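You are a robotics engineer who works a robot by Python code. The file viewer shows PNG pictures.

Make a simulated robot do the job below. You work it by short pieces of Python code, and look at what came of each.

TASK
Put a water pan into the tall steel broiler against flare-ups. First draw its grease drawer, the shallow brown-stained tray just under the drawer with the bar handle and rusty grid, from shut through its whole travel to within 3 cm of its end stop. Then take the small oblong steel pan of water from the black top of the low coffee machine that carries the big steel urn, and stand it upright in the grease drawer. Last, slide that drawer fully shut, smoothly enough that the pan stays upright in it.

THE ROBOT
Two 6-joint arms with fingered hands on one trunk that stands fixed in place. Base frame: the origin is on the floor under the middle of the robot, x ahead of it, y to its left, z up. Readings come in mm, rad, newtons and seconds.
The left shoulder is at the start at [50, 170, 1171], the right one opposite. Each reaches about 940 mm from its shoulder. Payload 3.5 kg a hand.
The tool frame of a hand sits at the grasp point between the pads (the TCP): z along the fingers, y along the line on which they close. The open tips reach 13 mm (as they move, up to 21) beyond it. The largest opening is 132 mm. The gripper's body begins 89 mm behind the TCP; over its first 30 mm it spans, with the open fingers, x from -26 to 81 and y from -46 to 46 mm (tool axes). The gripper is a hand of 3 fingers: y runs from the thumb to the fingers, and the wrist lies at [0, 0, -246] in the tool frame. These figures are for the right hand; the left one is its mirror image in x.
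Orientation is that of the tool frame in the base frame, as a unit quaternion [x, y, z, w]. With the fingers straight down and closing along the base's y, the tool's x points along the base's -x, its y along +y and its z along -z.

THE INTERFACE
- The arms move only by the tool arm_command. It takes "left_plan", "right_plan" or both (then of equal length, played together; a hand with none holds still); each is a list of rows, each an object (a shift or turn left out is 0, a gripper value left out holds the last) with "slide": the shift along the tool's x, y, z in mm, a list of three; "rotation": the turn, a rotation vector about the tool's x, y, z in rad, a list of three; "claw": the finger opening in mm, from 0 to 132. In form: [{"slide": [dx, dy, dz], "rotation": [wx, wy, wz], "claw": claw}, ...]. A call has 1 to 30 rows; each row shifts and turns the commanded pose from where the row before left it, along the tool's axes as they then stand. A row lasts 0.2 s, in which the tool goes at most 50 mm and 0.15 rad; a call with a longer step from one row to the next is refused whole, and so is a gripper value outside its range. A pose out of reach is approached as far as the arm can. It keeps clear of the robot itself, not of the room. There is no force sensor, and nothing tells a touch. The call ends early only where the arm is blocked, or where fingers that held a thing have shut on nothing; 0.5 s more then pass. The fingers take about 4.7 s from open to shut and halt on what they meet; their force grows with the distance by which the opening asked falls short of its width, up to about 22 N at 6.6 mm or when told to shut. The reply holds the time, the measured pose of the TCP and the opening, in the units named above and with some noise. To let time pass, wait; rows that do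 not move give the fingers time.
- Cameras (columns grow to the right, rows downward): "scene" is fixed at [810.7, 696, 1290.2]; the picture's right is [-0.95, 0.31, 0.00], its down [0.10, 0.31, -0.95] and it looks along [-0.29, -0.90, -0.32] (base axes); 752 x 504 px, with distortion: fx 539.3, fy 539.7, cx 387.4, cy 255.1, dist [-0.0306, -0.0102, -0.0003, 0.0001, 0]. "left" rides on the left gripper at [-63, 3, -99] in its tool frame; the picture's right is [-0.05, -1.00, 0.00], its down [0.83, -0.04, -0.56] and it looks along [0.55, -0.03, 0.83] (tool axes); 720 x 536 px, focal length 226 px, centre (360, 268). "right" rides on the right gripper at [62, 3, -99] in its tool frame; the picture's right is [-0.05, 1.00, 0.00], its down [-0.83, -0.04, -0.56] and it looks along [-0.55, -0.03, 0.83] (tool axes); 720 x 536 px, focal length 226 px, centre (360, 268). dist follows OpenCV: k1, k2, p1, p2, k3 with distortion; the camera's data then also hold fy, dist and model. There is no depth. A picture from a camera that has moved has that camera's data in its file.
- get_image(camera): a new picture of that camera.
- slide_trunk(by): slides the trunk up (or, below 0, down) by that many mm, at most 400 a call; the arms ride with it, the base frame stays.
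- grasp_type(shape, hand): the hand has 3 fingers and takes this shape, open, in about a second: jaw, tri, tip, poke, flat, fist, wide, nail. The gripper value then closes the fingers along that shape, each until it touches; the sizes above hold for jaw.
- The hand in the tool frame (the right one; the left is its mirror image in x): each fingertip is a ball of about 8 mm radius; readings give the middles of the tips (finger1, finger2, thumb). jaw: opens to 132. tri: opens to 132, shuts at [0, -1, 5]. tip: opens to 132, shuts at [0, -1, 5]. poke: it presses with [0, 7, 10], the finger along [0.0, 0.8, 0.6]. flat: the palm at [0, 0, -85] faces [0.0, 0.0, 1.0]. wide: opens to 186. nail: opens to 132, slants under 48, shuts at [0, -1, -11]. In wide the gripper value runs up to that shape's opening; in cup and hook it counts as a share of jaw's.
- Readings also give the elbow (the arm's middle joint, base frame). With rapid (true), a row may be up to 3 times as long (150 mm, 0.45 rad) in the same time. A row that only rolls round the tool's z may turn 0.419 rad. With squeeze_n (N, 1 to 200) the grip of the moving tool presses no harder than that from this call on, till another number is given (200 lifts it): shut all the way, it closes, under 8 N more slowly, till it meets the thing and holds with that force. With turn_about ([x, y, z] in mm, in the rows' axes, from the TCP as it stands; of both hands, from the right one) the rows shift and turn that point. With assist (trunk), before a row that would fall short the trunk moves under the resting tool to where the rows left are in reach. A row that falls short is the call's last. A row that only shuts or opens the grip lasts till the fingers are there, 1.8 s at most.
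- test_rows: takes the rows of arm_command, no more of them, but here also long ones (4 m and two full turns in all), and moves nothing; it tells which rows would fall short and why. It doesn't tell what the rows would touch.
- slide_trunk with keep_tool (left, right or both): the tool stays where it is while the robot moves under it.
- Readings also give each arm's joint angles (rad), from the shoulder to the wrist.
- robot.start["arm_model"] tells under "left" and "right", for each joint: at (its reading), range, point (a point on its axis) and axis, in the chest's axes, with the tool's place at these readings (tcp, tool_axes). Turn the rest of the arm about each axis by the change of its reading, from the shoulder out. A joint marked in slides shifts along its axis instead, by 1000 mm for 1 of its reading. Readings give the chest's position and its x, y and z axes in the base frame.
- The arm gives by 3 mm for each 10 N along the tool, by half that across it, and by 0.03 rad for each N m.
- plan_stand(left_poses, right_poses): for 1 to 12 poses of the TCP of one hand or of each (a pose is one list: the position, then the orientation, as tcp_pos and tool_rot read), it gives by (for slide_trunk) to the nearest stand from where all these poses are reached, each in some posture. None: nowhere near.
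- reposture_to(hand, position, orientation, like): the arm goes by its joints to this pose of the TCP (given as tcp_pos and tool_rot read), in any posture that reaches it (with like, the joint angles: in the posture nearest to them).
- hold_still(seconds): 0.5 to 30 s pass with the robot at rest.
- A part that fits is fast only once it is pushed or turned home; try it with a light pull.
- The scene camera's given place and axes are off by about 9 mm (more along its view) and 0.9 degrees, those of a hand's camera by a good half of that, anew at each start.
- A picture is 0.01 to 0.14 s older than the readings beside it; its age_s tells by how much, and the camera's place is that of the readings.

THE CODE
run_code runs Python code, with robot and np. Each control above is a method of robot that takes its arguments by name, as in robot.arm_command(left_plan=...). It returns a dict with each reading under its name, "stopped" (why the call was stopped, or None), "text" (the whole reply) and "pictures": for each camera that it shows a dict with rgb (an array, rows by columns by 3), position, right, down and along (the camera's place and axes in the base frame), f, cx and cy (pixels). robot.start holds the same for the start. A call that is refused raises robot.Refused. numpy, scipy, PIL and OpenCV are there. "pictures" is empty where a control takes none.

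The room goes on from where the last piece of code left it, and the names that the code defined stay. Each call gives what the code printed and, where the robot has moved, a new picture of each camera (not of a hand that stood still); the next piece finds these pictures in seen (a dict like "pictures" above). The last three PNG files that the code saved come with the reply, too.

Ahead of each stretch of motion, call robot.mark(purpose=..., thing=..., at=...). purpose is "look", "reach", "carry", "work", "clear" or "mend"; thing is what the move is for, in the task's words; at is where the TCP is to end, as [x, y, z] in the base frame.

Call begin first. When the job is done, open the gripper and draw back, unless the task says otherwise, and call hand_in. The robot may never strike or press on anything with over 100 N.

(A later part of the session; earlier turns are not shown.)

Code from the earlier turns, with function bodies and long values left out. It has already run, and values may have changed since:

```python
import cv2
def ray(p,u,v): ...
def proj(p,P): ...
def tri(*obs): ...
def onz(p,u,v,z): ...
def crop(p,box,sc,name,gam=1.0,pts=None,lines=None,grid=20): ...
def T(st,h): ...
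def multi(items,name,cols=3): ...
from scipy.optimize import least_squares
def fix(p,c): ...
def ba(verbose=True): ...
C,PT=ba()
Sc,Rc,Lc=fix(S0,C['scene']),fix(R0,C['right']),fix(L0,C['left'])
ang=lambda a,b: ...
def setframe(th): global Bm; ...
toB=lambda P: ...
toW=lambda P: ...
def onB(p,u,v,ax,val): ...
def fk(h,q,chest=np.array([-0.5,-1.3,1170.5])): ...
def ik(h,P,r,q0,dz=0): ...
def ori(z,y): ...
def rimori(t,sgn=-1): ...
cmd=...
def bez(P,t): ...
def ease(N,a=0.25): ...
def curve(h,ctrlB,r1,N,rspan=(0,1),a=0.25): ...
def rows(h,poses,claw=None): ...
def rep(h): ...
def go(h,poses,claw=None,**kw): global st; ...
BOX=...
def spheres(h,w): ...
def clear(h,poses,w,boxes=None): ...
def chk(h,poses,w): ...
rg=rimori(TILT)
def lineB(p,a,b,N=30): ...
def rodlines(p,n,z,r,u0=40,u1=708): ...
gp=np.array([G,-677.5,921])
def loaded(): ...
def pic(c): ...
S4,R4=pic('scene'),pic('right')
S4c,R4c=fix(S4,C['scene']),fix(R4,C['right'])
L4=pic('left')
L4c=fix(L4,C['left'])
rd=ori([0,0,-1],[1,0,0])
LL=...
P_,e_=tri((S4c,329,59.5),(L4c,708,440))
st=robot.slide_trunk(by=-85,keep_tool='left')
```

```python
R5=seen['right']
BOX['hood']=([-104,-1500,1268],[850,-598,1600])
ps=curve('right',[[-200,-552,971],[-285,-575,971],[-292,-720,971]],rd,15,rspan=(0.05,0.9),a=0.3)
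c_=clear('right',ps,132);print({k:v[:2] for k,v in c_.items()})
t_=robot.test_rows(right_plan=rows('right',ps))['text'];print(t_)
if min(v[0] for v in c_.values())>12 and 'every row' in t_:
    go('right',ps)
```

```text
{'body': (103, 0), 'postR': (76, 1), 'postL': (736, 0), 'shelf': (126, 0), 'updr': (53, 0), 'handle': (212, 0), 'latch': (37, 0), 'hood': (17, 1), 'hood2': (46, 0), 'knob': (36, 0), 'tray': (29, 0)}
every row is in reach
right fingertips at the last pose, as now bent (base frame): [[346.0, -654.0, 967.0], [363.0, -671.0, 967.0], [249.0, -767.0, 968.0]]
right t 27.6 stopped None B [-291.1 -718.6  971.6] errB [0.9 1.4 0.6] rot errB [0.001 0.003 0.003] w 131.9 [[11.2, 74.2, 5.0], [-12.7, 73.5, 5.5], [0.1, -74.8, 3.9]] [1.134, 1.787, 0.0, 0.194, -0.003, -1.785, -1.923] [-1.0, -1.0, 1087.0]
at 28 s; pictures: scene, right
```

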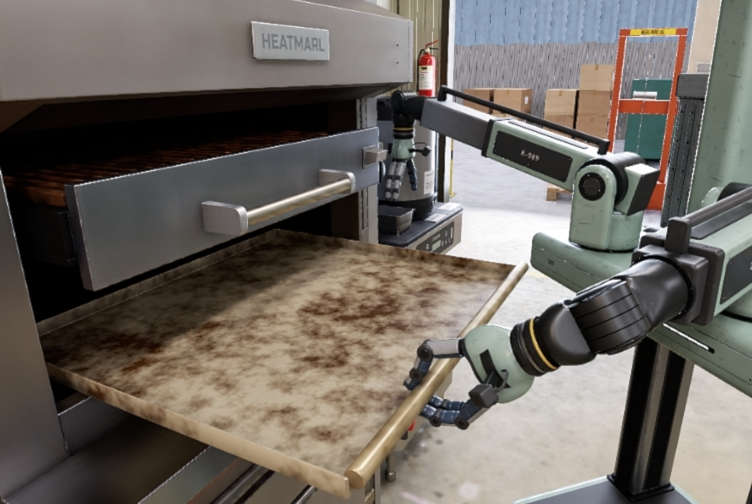

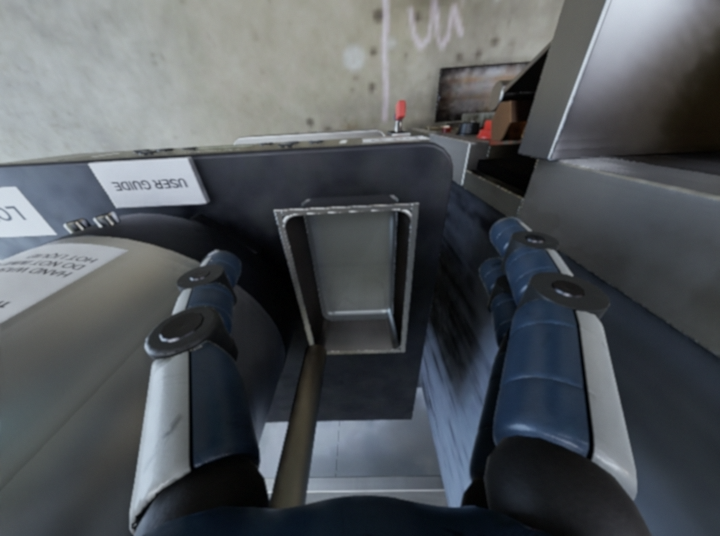

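```python
R6,S6=seen['right'],seen['scene'];R6c,S6c=fix(R6,C['right']),fix(S6,C['scene'])
crop(R6,(230,170,450,390),6,'a.png',0.55)
crop(R6,(200,320,440,536),5,'b.png',0.5)
crop(S6,(360,80,470,260),7,'c.png',0.6)
for uv in [(274,209),(419.5,202.5),(405,352),(307,347)]:print(uv,onB(R6c,*uv,2,908))
print(toB(tri((Rc,95.5,157),(R6c,419.5,202.5))[0]),toB(tri((Rc,70,266),(R6c,405,352))[0]))
print(proj(R6c,R6c['position']+[0,0,-1000]),proj(R6c,R6c['position']+toW([0,-1000,0])))
```

```text
(274, 209) [-357.08  -708.903  908.   ]
(419.5, 202.5) [-250.079 -708.936  908.   ]
(405, 352) [-249.757 -882.047  908.   ]
(307, 347) [-360.844 -868.534  908.   ]
[-249.699 -709.654  908.159] [-249.483 -883.678  907.611]
[[361.312 117.629]] [[379.306 609.038]]
at 28 s; pictures: a.png, b.png, c.png
```

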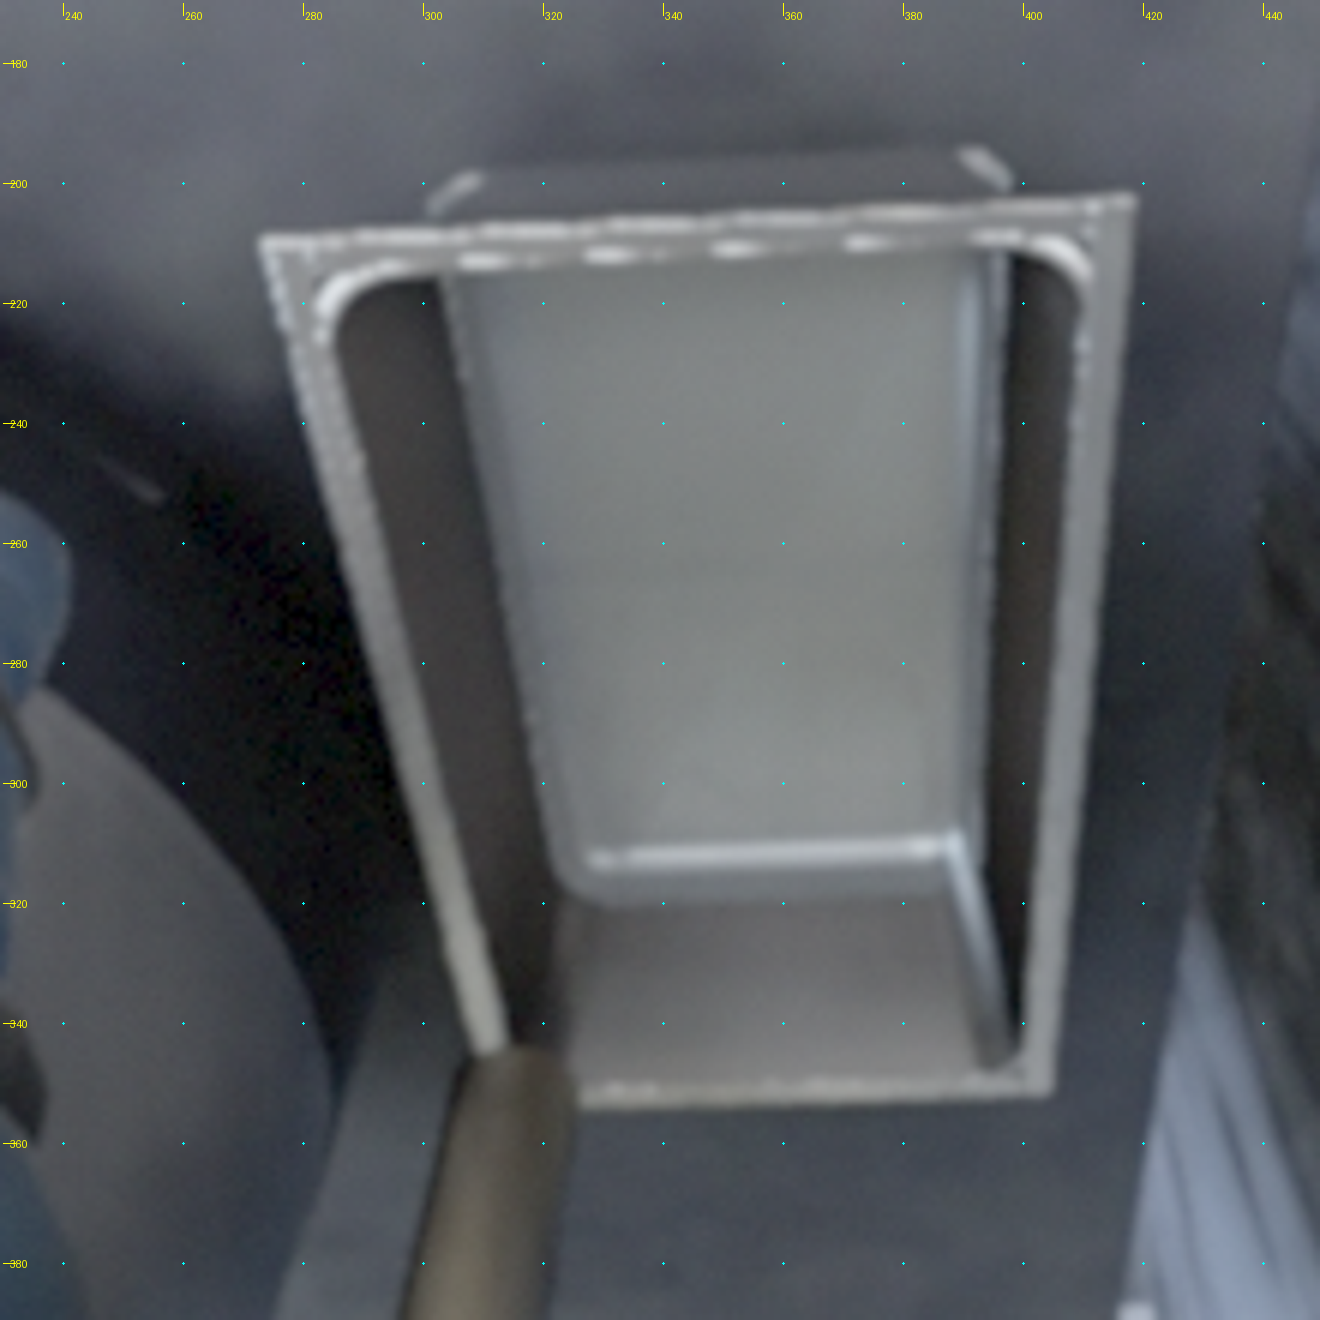

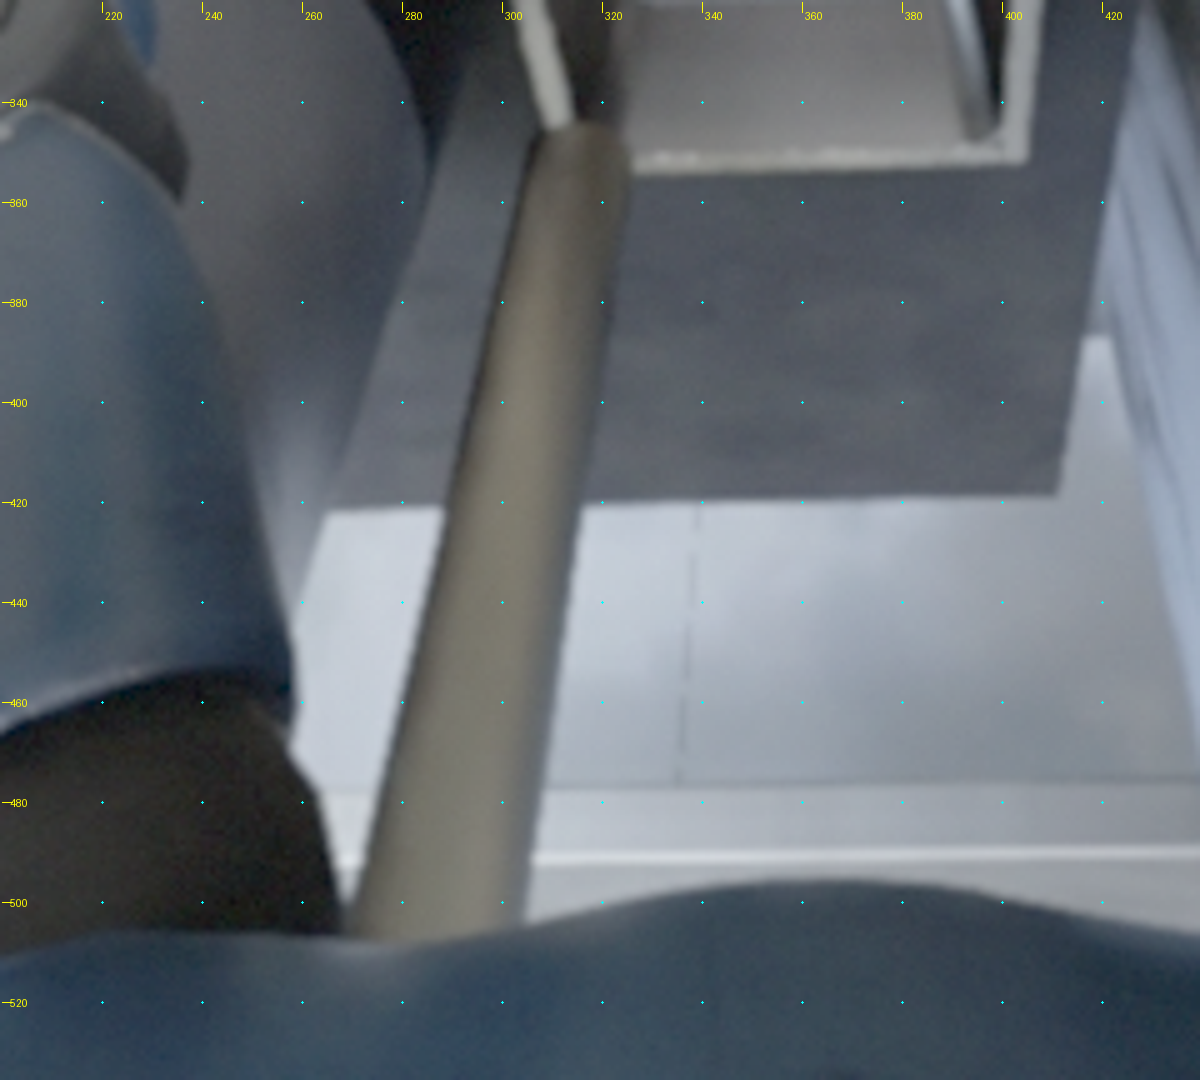

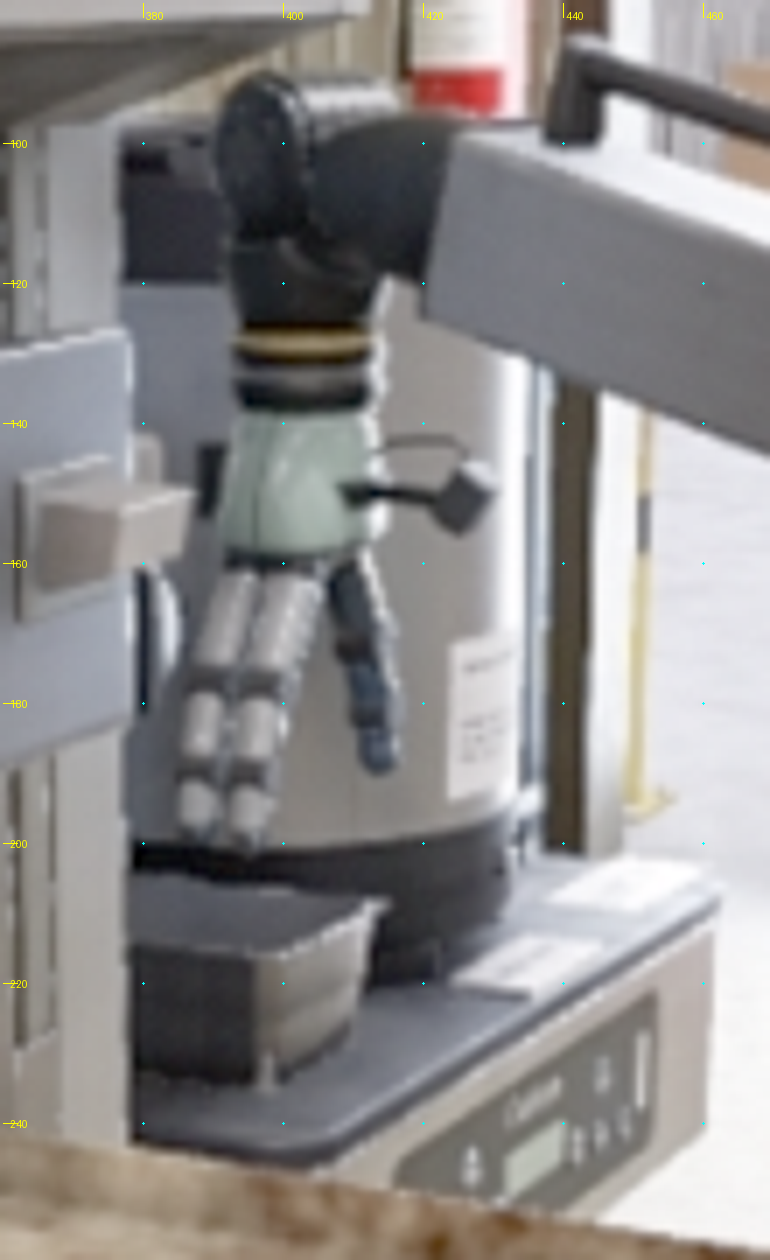

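```python
crop(R6,(0,180,260,400),5,'a.png',0.6)
obsR=[(236,284),(260,302),(272,318),(281,335),(285,350),(100,236.5),(150,246)]
obsS=[(380,200.3),(400,201),(420,199.3)]
def tang(p,uv,c):
    o,d=ray(p,*uv);o=toB(o)[:2];d=toB(d)[:2];d/=np.linalg.norm(d);e=c-o
    return abs(d[0]*e[1]-d[1]*e[0])
def f(x):
    r=[np.linalg.norm(onB(R6c,*uv,2,x[3])[:2]-x[:2])-x[2] for uv in obsR]
    r+=[(np.linalg.norm(onB(S6c,*uv,2,x[3])[:2]-x[:2])-x[2])/10 for uv in obsS]
    r+=[tang(R6c,uv,x[:2])-x[2] for uv in[(284,362),(264,423)]]+[(tang(S6c,(433.5,185),x[:2])-x[2])/3]
    return r
o=least_squares(f,[-500,-850,120,920]);URN=o.x;print(URN,o.fun)
for n in(-830,-840,-850,-860,-870):
    a,b=onB(R6c,288,423,1,n),onB(R6c,316,421,1,n);rr_=abs(a[0]-b[0])/2*.96
    c=(a+b)/2;print(n,c,rr_,'bottom',onB(R6c,316,344,1,n+rr_),'scene px',proj(S6c,toW([c[0],n+rr_,980])))
```

```text
[-503.229 -844.285  120.978  912.943] [-0.556  1.538  0.153 -0.241  0.201  0.838 -1.627 -0.077 -0.047  0.203
  0.055 -0.567  0.595]
-830 [-339.011 -830.     999.724] 9.335652345901144 bottom [-337.47  -820.664  941.843] scene px [[378.819 181.93 ]]
-840 [-341.82  -840.     995.608] 9.871109976850102 bottom [-340.191 -830.129  934.407] scene px [[376.45  181.501]]
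-850 [-344.629 -850.     991.492] 10.406567607799033 bottom [-342.912 -839.593  926.971] scene px [[374.1   181.076]]
-860 [-347.438 -860.     987.376] 10.942025238747991 bottom [-345.632 -849.058  919.536] scene px [[371.768 180.654]]
-870 [-350.247 -870.     983.26 ] 11.477482869696923 bottom [-348.353 -858.523  912.1  ] scene px [[369.455 180.236]]
at 28 s; pictures: a.png
```

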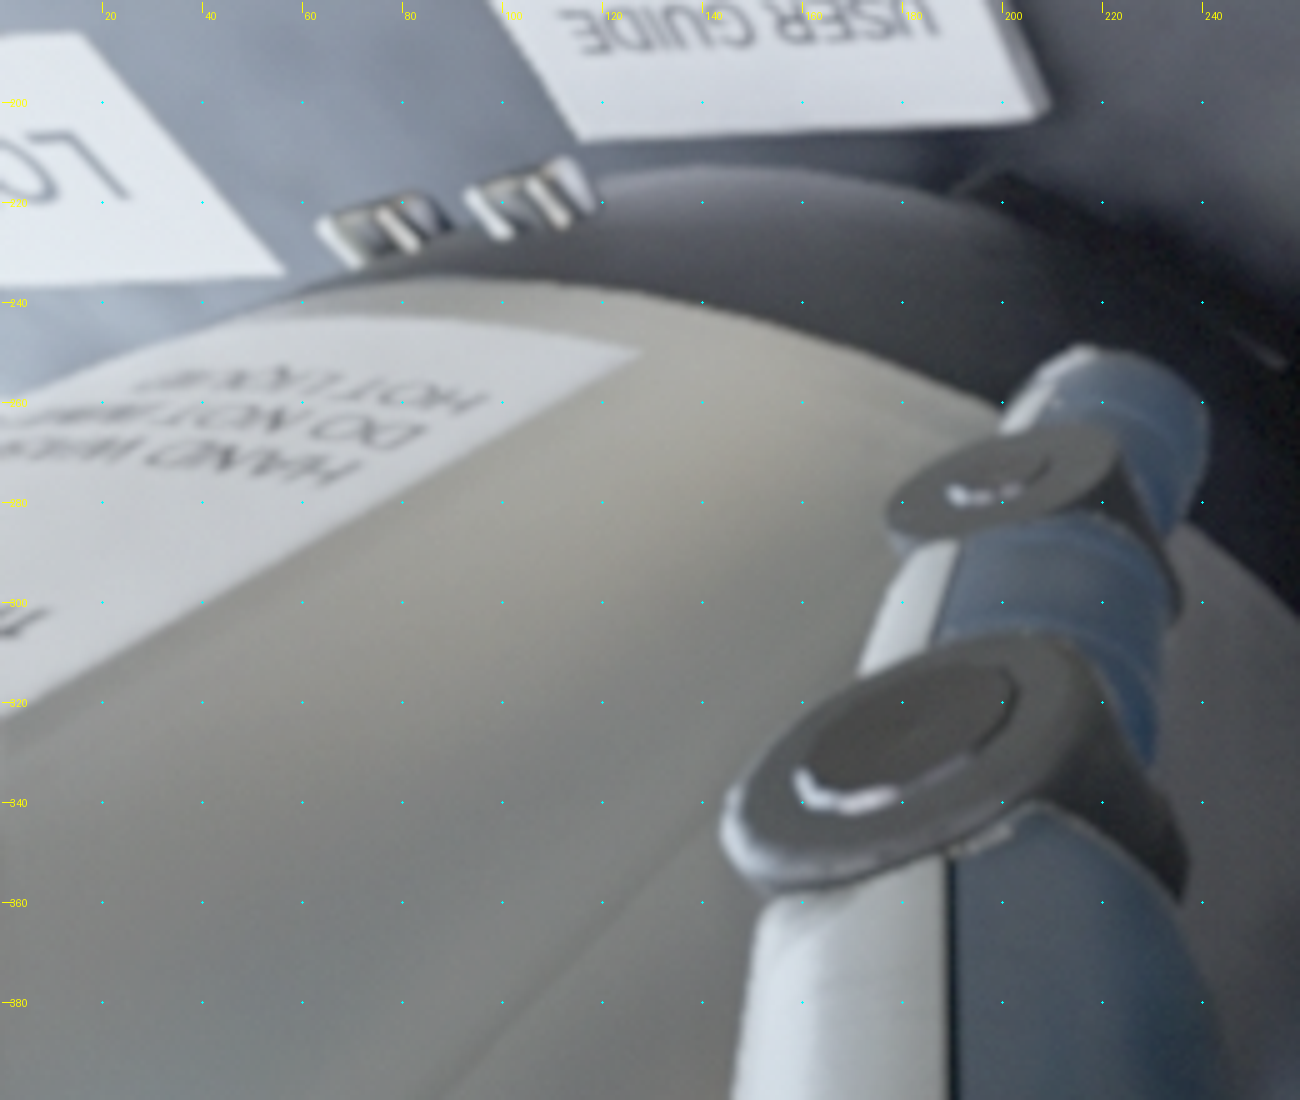

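```python
robot.mark(purpose='reach',thing='pan of water',at=toW([-303,-793,895]).round().tolist())
go('right',curve('right',[[-302,-752,962],[-303,-774,932]],rd,7,a=0.35),np.linspace(132,122,8)[1:])
```

```text
right t 29.5 stopped None B [-302.  -773.5  932.3] errB [1.  0.5 0.3] rot errB [0.001 0.003 0.003] w 121.8 [[12.2, 68.7, 5.6], [-11.6, 69.4, 4.3], [1.0, -69.6, 4.0]] [1.122, 1.712, 0.0, 0.241, -0.003, -1.71, -1.911] [-0.8, -1.0, 1087.0]
at 30 s; pictures: scene, right
```

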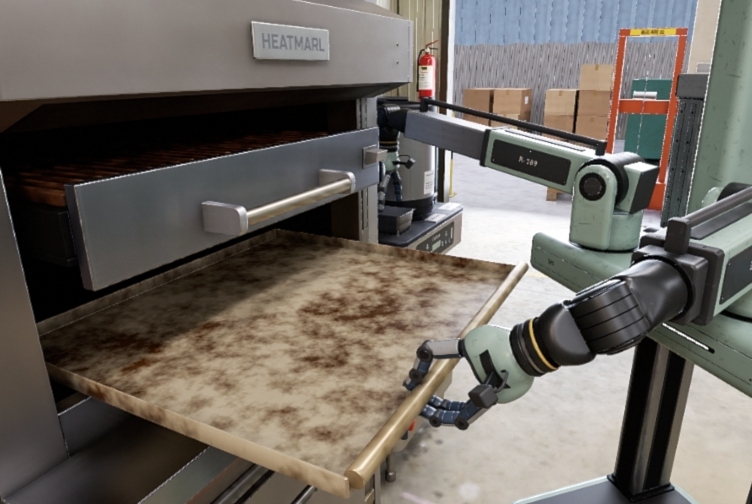

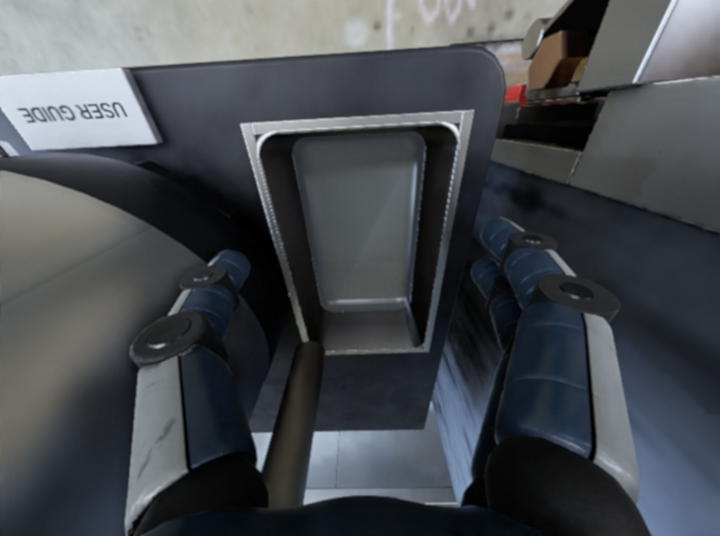

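```python
R7=seen['right'];R7c=fix(R7,C['right'])
for uv in [(240,123.5),(474,109.5),(429,352),(302,341)]:print(uv,onB(R7c,*uv,2,908))
print(toB(tri((R6c,274,209),(R7c,240,123.5))[0]),toB(tri((R6c,419.5,202.5),(R7c,474,109.5))[0]))
def edges(p,v,u0,u1):
    g=p['rgb'][v-1:v+2,u0:u1].astype(float).mean((0,2));d=np.gradient(g)
    out=[]
    for k in (np.argmin(d),np.argmax(d)):
        w=np.abs(d[k-2:k+3]);out.append(u0+(np.arange(k-2,k+3)*w).sum()/w.sum())
    return out
E=[]
for p,pc,vs,u0,u1 in[(R6,R6c,(430,450,470,485),268,325),(R7,R7c,(440,450,460),260,325)]:
    for v in vs:
        e=edges(p,v,u0,u1);print(v,e);E+=[(pc,(x,v)) for x in e]
o=least_squares(lambda x:[tang(pc,uv,x[:2])-x[2] for pc,uv in E],[-343,-845,10]);print(o.x,o.fun)
print('bottom',onB(R7c,311,341,1,o.x[1]+o.x[2]),onB(R6c,316,344,1,o.x[1]+o.x[2]))
crop(R7,(220,90,500,380),4,'a.png',0.55)
```

```text
(240, 123.5) [-355.513 -711.419  908.   ]
(474, 109.5) [-248.802 -711.04   908.   ]
(429, 352) [-247.687 -884.59   908.   ]
(302, 341) [-355.782 -865.474  908.   ]
[-359.89  -711.473  899.677] [-248.302 -710.617  904.428]
430 [np.float64(286.2286910197869), np.float64(314.91763727121463)]
450 [np.float64(281.5797851173896), np.float64(312.0272506082725)]
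470 [np.float64(276.7944193680755), np.float64(309.2291666666667)]
485 [np.float64(273.16813144822316), np.float64(307.04095045500503)]
440 [np.float64(270.0267238535137), np.float64(311.8468809073724)]
450 [np.float64(267.1844370860927), np.float64(310.33836119037915)]
460 [np.float64(264.3093599449415), np.float64(308.952168082253)]
[-358.359 -901.817   13.867] [ 0.011 -1.028 -0.124 -0.957 -0.134 -0.815 -0.112 -0.792  0.101  1.157
  0.114  1.17   0.147  1.264]
bottom [-355.237 -887.95   890.177] [-356.813 -887.95   888.98 ]
at 30 s; pictures: a.png
```

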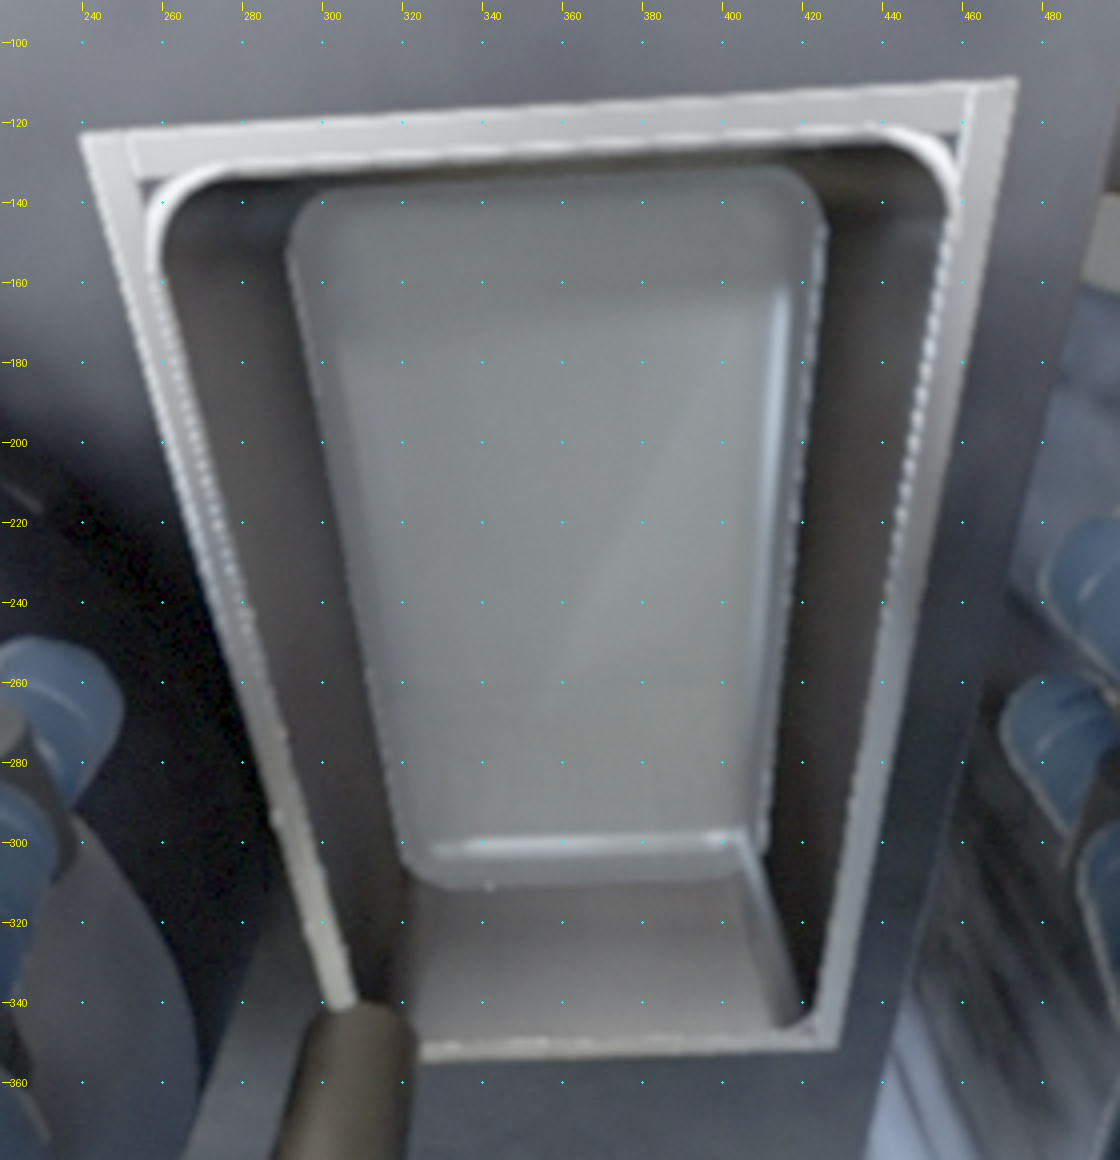

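```python
go('right',curve('right',[[-303,-790,918],[-303,-794,895]],rd,6,a=0.35))
p,r=T(st,'right')
if not st['stopped'] and np.linalg.norm(p-cmd['right'][0])<3:
    go('right',[cmd['right']],0)
```

```text
right t 31.1 stopped None B [-301.3 -792.   897.5] errB [1.7 2.  2.5] rot errB [0.001 0.003 0.003] w 121.8 [[12.2, 68.7, 5.6], [-11.6, 69.4, 4.3], [1.0, -69.6, 4.0]] [1.114, 1.655, 0.0, 0.255, -0.003, -1.653, -1.902] [-0.8, -1.0, 1087.0]
at 31 s; pictures: scene, right
```

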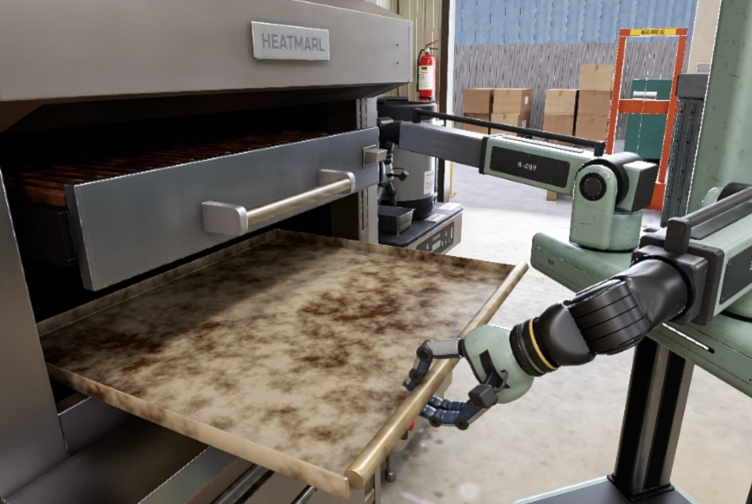

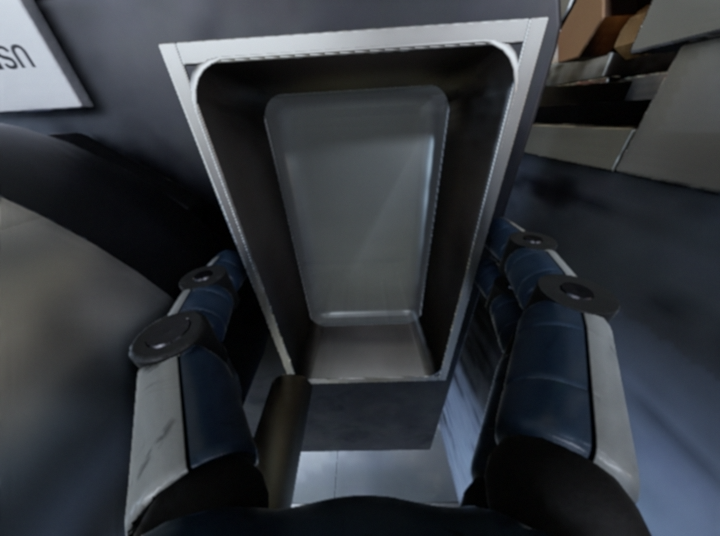

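```python
for i in range(4):
    g_=robot.get_image(camera='right');R8=g_['pictures']['right'];R8c=fix(R8,C['right'])
    print(toB(g_['right_tcp_pos']) if 'right_tcp_pos' in g_ else None,toB(R8c['position']),[onB(R8c,*uv,2,908).round(1) for uv in [(158.5,44),(548.5,16.5),(446,380)]])
print(toB(fk('right',st['right_joint angles'],np.array(st['chest position']))[0]))
```

```text
None [-298.945 -729.897  996.286] [array([-355.4, -709.9,  908. ]), array([-247.6, -709.6,  908. ]), array([-246.6, -884.6,  908. ])]
None [-298.945 -729.897  996.286] [array([-355.4, -709.9,  908. ]), array([-247.6, -709.6,  908. ]), array([-246.6, -884.6,  908. ])]
None [-298.945 -729.897  996.286] [array([-355.4, -709.9,  908. ]), array([-247.6, -709.6,  908. ]), array([-246.6, -884.6,  908. ])]
None [-298.945 -729.897  996.286] [array([-355.4, -709.9,  908. ]), array([-247.6, -709.6,  908. ]), array([-246.6, -884.6,  908. ])]
[-303.569 -792.163  898.545]
at 31 s; pictures: none, as the robot has not moved
```

```python
go('right',[cmd['right']],0)
```

```text
right t 33.3 stopped None B [-302.6 -792.   896. ] errB [0.4 2.  1. ] rot errB [-0.003  0.001  0.003] w 91.5 [[12.8, 52.2, 4.6], [-12.2, 52.2, 4.7], [-0.3, -56.2, 5.0]] [1.114, 1.653, 0.0, 0.255, -0.002, -1.653, -1.902] [-0.6, -1.1, 1087.0]
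at 33 s; pictures: scene, right
```

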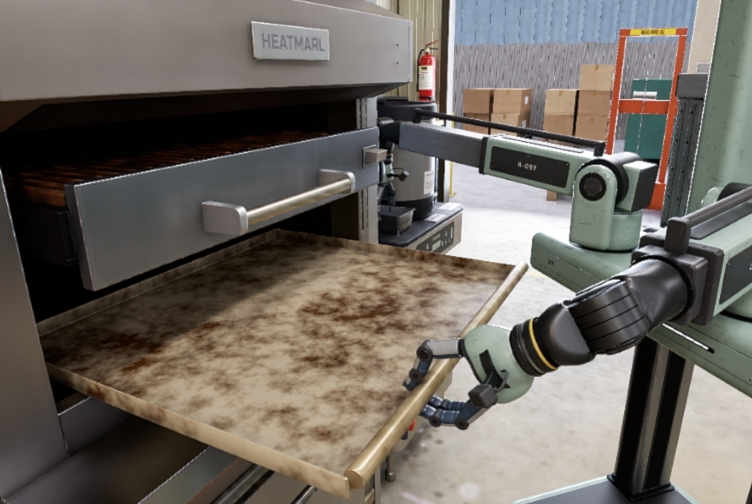

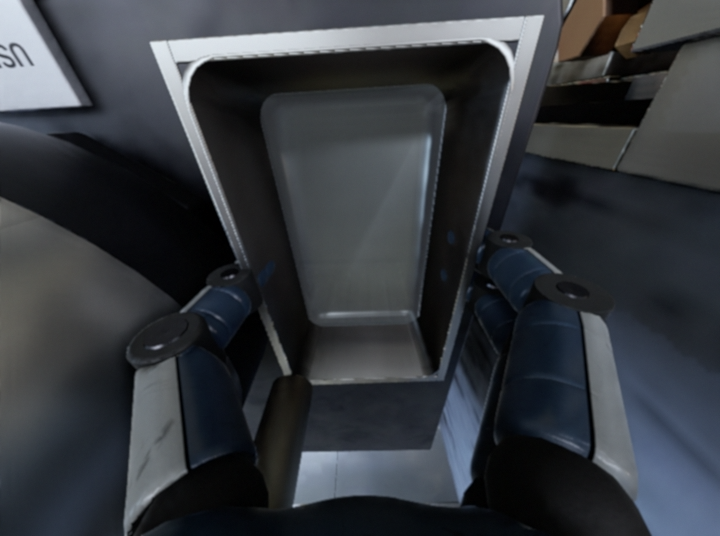

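```python
R9=seen['right']
PL=np.array([240,-430,947.])
robot.mark(purpose='carry',thing='pan of water',at=toW(PL).round().tolist())
ps=curve('right',[[-303,-794,914],[-300,-780,903],[-294,-700,913]],rd,10,a=0.4)
print([toB(p).round() for p,_ in ps])
go('right',ps)
```

```text
[array([-303., -794.,  897.]), array([-303., -792.,  903.]), array([-301., -782.,  907.]), array([-300., -768.,  908.]), array([-298., -751.,  909.]), array([-297., -734.,  910.]), array([-295., -719.,  911.]), array([-295., -708.,  912.]), array([-294., -702.,  913.]), array([-294., -700.,  913.])]
right t 35.5 stopped None B [-294.2 -700.7  912.6] errB [-0.2 -0.7 -0.4] rot errB [-0.002  0.004  0.004] w 91.1 [[12.8, 52.2, 4.6], [-12.2, 52.2, 4.7], [-0.3, -56.2, 5.0]] [1.15, 1.696, 0.0, 0.168, -0.003, -1.693, -1.937] [-0.6, -1.1, 1087.0]
at 36 s; pictures: scene, right
```

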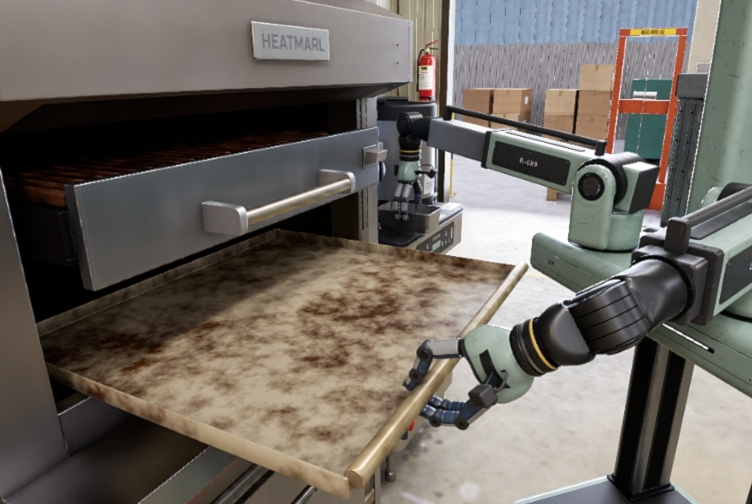

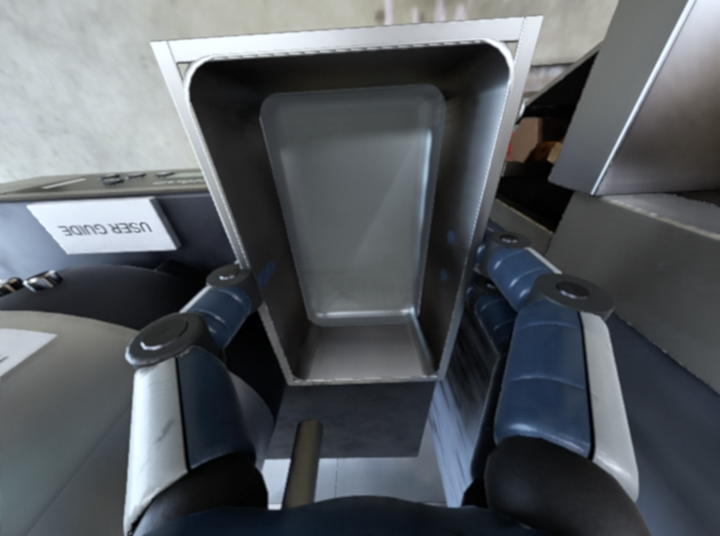

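```python
R10=seen['right'];R5c=fix(R5,C['right'])
def samp(p,X):
    uv=proj(p,X).astype(np.float32);g=cv2.cvtColor(p['rgb'],cv2.COLOR_RGB2GRAY).astype(np.float32)
    g=cv2.GaussianBlur(g,(0,0),1)
    return cv2.remap(g,uv[:,0].reshape(-1,1),uv[:,1].reshape(-1,1),cv2.INTER_LINEAR).ravel()
def sweep(a,b,ur,nr):
    uu,nn=np.meshgrid(np.arange(*ur,2.),np.arange(*nr,2.));out=[]
    for z in np.arange(880,925,1.):
        X=toW(np.stack([uu.ravel(),nn.ravel(),np.full(uu.size,z)],1));out.append((np.corrcoef(samp(a,X),samp(b,X))[0,1],z))
    return max(out)
print('floor',sweep(R4c,R5c,(60,130),(-690,-610)),sweep(R4c,S4c,(80,180),(-680,-610)),sweep(R5c,S4c,(80,140),(-690,-620)))
print('cm top corner',toB(tri((Rc,104,351),(R6c,411.5,418.5),(R5c,62,391))[0]),'pan base',toB(tri((Rc,131.5,151),(R5c,50,163))[0]))
print('pan base front',onB(R6c,350,195.5,1,-720.5))
from scipy.interpolate import CubicSpline,PchipInterpolator
def spline(h,wp,N,a=0.25):
    P=np.array([toB(cmd[h][0])]+[list(w) for w in wp],float);t=np.r_[0,np.cumsum(np.linalg.norm(np.diff(P,axis=0),axis=1))]
    tt=np.linspace(0,t[-1],500);X=CubicSpline(t,P,bc_type='natural')(tt);X[:,2]=PchipInterpolator(t,P[:,2])(tt)
    L=np.r_[0,np.cumsum(np.linalg.norm(np.diff(X,axis=0),axis=1))]
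    return [(toW([np.interp(e*L[-1],L,X[:,k]) for k in range(3)]),cmd[h][1]) for e in ease(N,a)]
ps=spline('right',[[-265,-615,942],[-190,-565,974],[-85,-555,992],[10,-545,995],[110,-508,994],[200,-456,984],[240,-430,962]],30,0.25)
chk('right',ps,92)
print(np.array([toB(p) for p,_ in ps]).round().tolist())
```

```text
floor (np.float64(0.694492575198763), np.float64(898.0)) (np.float64(0.9384825212974496), np.float64(902.0)) (np.float64(0.6736949087183186), np.float64(902.0))
cm top corner [ -205.148 -1203.457   842.903] pan base [-259.191 -721.346  849.41 ]
pan base front [-304.309 -720.5    840.78 ]
max step 29.281179643704633 0.0
{'body': (123, 4, [-12, 54.0, 8]), 'postR': (98, 12, [0, 0, -246]), 'postL': (509, 29, [-12, 56.0, -48]), 'shelf': (132, 9, [12, 54.0, 8]), 'updr': (56, 16, [0, 0, -175]), 'handle': (69, 21, [-12, 56.0, -48]), 'latch': (21, 16, [0, 0, -150]), 'hood': (4, 13, [0, 0, -246]), 'hood2': (47, 12, [0, 0, -246]), 'knob': (56, 14, [0, 0, -150]), 'tray': (18, 29, [12, 54.0, 8])}
[-0.085  1.694  0.     0.007  0.    -1.937 -1.949] [ 1.164  1.937  0.     0.165  0.001 -1.694 -0.7  ]
every row is in reach
right fingertips at the last pose, as now bent (base frame): [[502.0, -88.0, 958.0], [519.0, -105.0, 958.0], [434.0, -173.0, 958.0]]
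[[-294.0, -698.0, 914.0], [-293.0, -693.0, 915.0], [-291.0, -684.0, 918.0], [-288.0, -671.0, 922.0], [-283.0, -655.0, 927.0], [-276.0, -635.0, 934.0], [-265.0, -615.0, 942.0], [-246.0, -594.0, 953.0], [-224.0, -579.0, 963.0], [-198.0, -568.0, 972.0], [-171.0, -560.0, 979.0], [-142.0, -557.0, 985.0], [-113.0, -556.0, 989.0], [-84.0, -555.0, 992.0], [-55.0, -554.0, 993.0], [-26.0, -551.0, 994.0], [3.0, -546.0, 995.0], [32.0, -539.0, 995.0], [59.0, -530.0, 995.0], [86.0, -519.0, 994.0], [113.0, -507.0, 994.0], [139.0, -493.0, 993.0], [164.0, -478.0, 990.0], [185.0, -465.0, 987.0], [203.0, -454.0, 983.0], [217.0, -445.0, 977.0], [227.0, -438.0, 971.0], [234.0, -434.0, 966.0], [239.0, -431.0, 963.0], [240.0, -430.0, 962.0]]
at 36 s; pictures: scene
```

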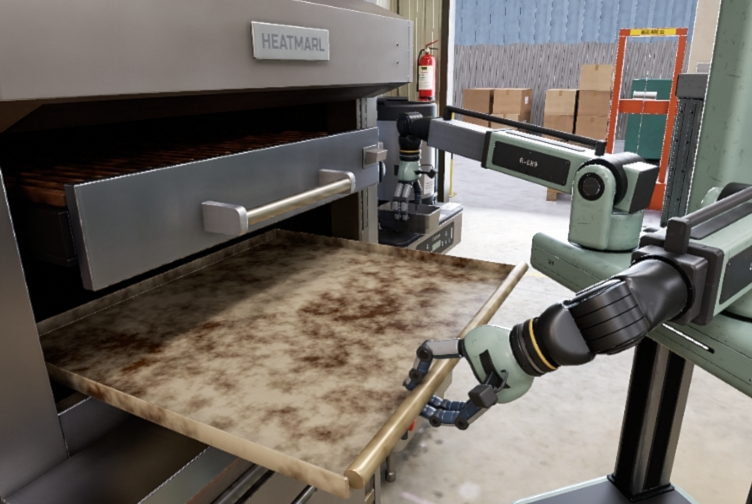

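```python
PL=np.array([240,-430,952.])
robot.mark(purpose='carry',thing='pan of water',at=toW(PL).round().tolist())
ps=spline('right',[[-265,-615,942],[-190,-564,974],[-85,-553,994],[10,-542,1000],[110,-506,1000],[200,-456,989],[240,-430,966]],30,0.25)
t_=robot.test_rows(right_plan=rows('right',ps))['text'];print(t_)
if 'every row' in t_: go('right',ps)
```

```text
every row is in reach
right fingertips at the last pose, as now bent (base frame): [[502.0, -88.0, 962.0], [519.0, -105.0, 962.0], [434.0, -173.0, 962.0]]
right t 42.0 stopped None B [ 241.7 -428.5  967.3] errB [1.7 1.5 1.3] rot errB [0.    0.    0.003] w 91.3 [[12.8, 52.2, 4.6], [-12.2, 52.2, 4.7], [-0.3, -56.2, 5.0]] [-0.089, 1.861, 0.0, 0.024, 0.0, -1.861, -0.698] [-0.4, -0.4, 1087.0]
at 42 s; pictures: scene, right
```

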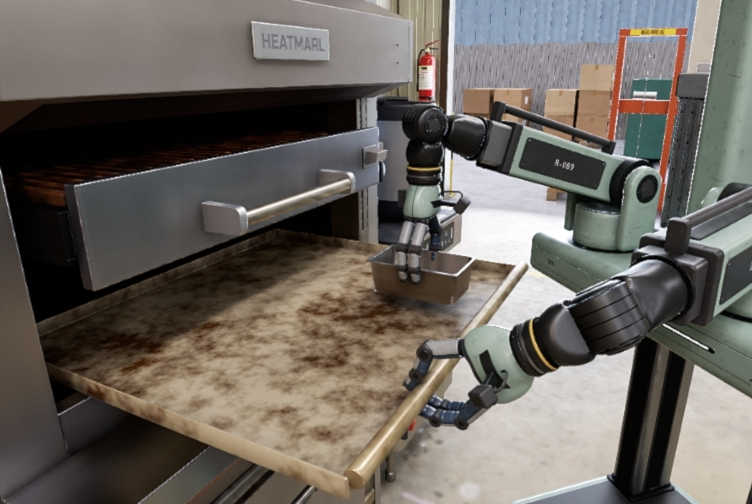

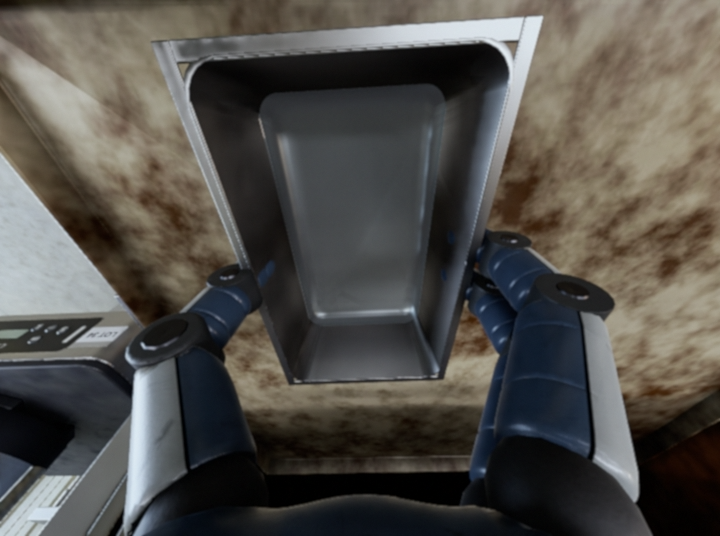

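```python
R11,S11=seen['right'],seen['scene'];R11c,S11c=fix(R11,C['right']),fix(S11,C['scene'])
print(sweep(R11c,S4c,(370,470),(-430,-350)),sweep(R11c,S4c,(180,290),(-720,-650)),sweep(R11c,R4c,(180,290),(-720,-650)),sweep(R11c,R4c,(70,120),(-440,-380)))
p=toB(T(st,'right')[0])
rim=[[p[0]-2+a*53.5,p[1]-5+b*87,p[2]+12] for a,b in[(1,1),(1,-1),(-1,-1),(-1,1),(1,1)]]
bot=[[p[0]-2+a*44,p[1]-5+b*76,p[2]-52] for a,b in[(1,-1),(1,1),(-1,1)]]
crop(S11,(350,220,500,320),9,'a.png',0.7,pts=list(proj(S11c,toW(rim)))+list(proj(S11c,toW(bot))),grid=10)
```

```text
(np.float64(0.06964070705591224), np.float64(889.0)) (np.float64(0.9310621255295523), np.float64(905.0)) (np.float64(0.6412007429219039), np.float64(903.0)) (np.float64(0.8184022849953441), np.float64(901.0))
at 42 s; pictures: a.png
```

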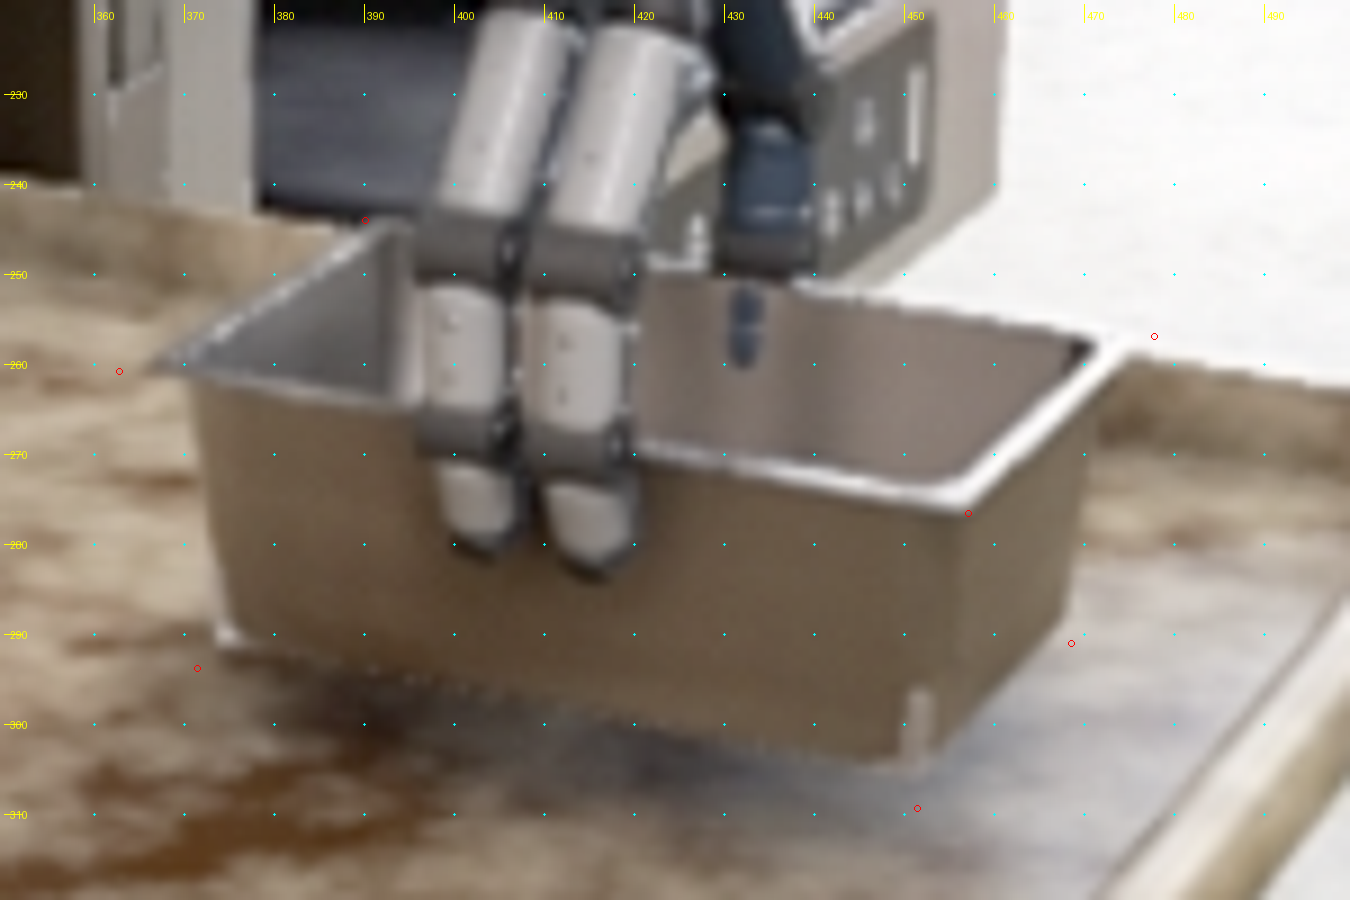

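```python
PL=np.array([240,-430,946.])
robot.mark(purpose='carry',thing='pan of water',at=toW(PL).round().tolist())
go('right',curve('right',[PL],rd,5,a=0.4))
R12=pic('right');S12=pic('scene')
multi([(R11,(130,10,230,90),6,0.8,None,None,10),(R12,(130,10,230,90),6,0.8,None,None,10),(S11,(365,245,485,325),5,0.8,None,None,10),(S12,(365,245,485,325),5,0.8,None,None,10)],'a.png',2)
```

```text
right t 43.3 stopped None B [ 241.5 -429.4  949.8] errB [1.5 0.6 3.8] rot errB [ 0.002 -0.004  0.001] w 91.2 [[12.8, 52.2, 4.6], [-12.2, 52.2, 4.7], [-0.3, -56.2, 5.0]] [-0.086, 1.822, 0.0, 0.019, 0.002, -1.819, -0.702] [-0.6, -0.4, 1087.1]
at 43 s; pictures: scene, right, a.png
```

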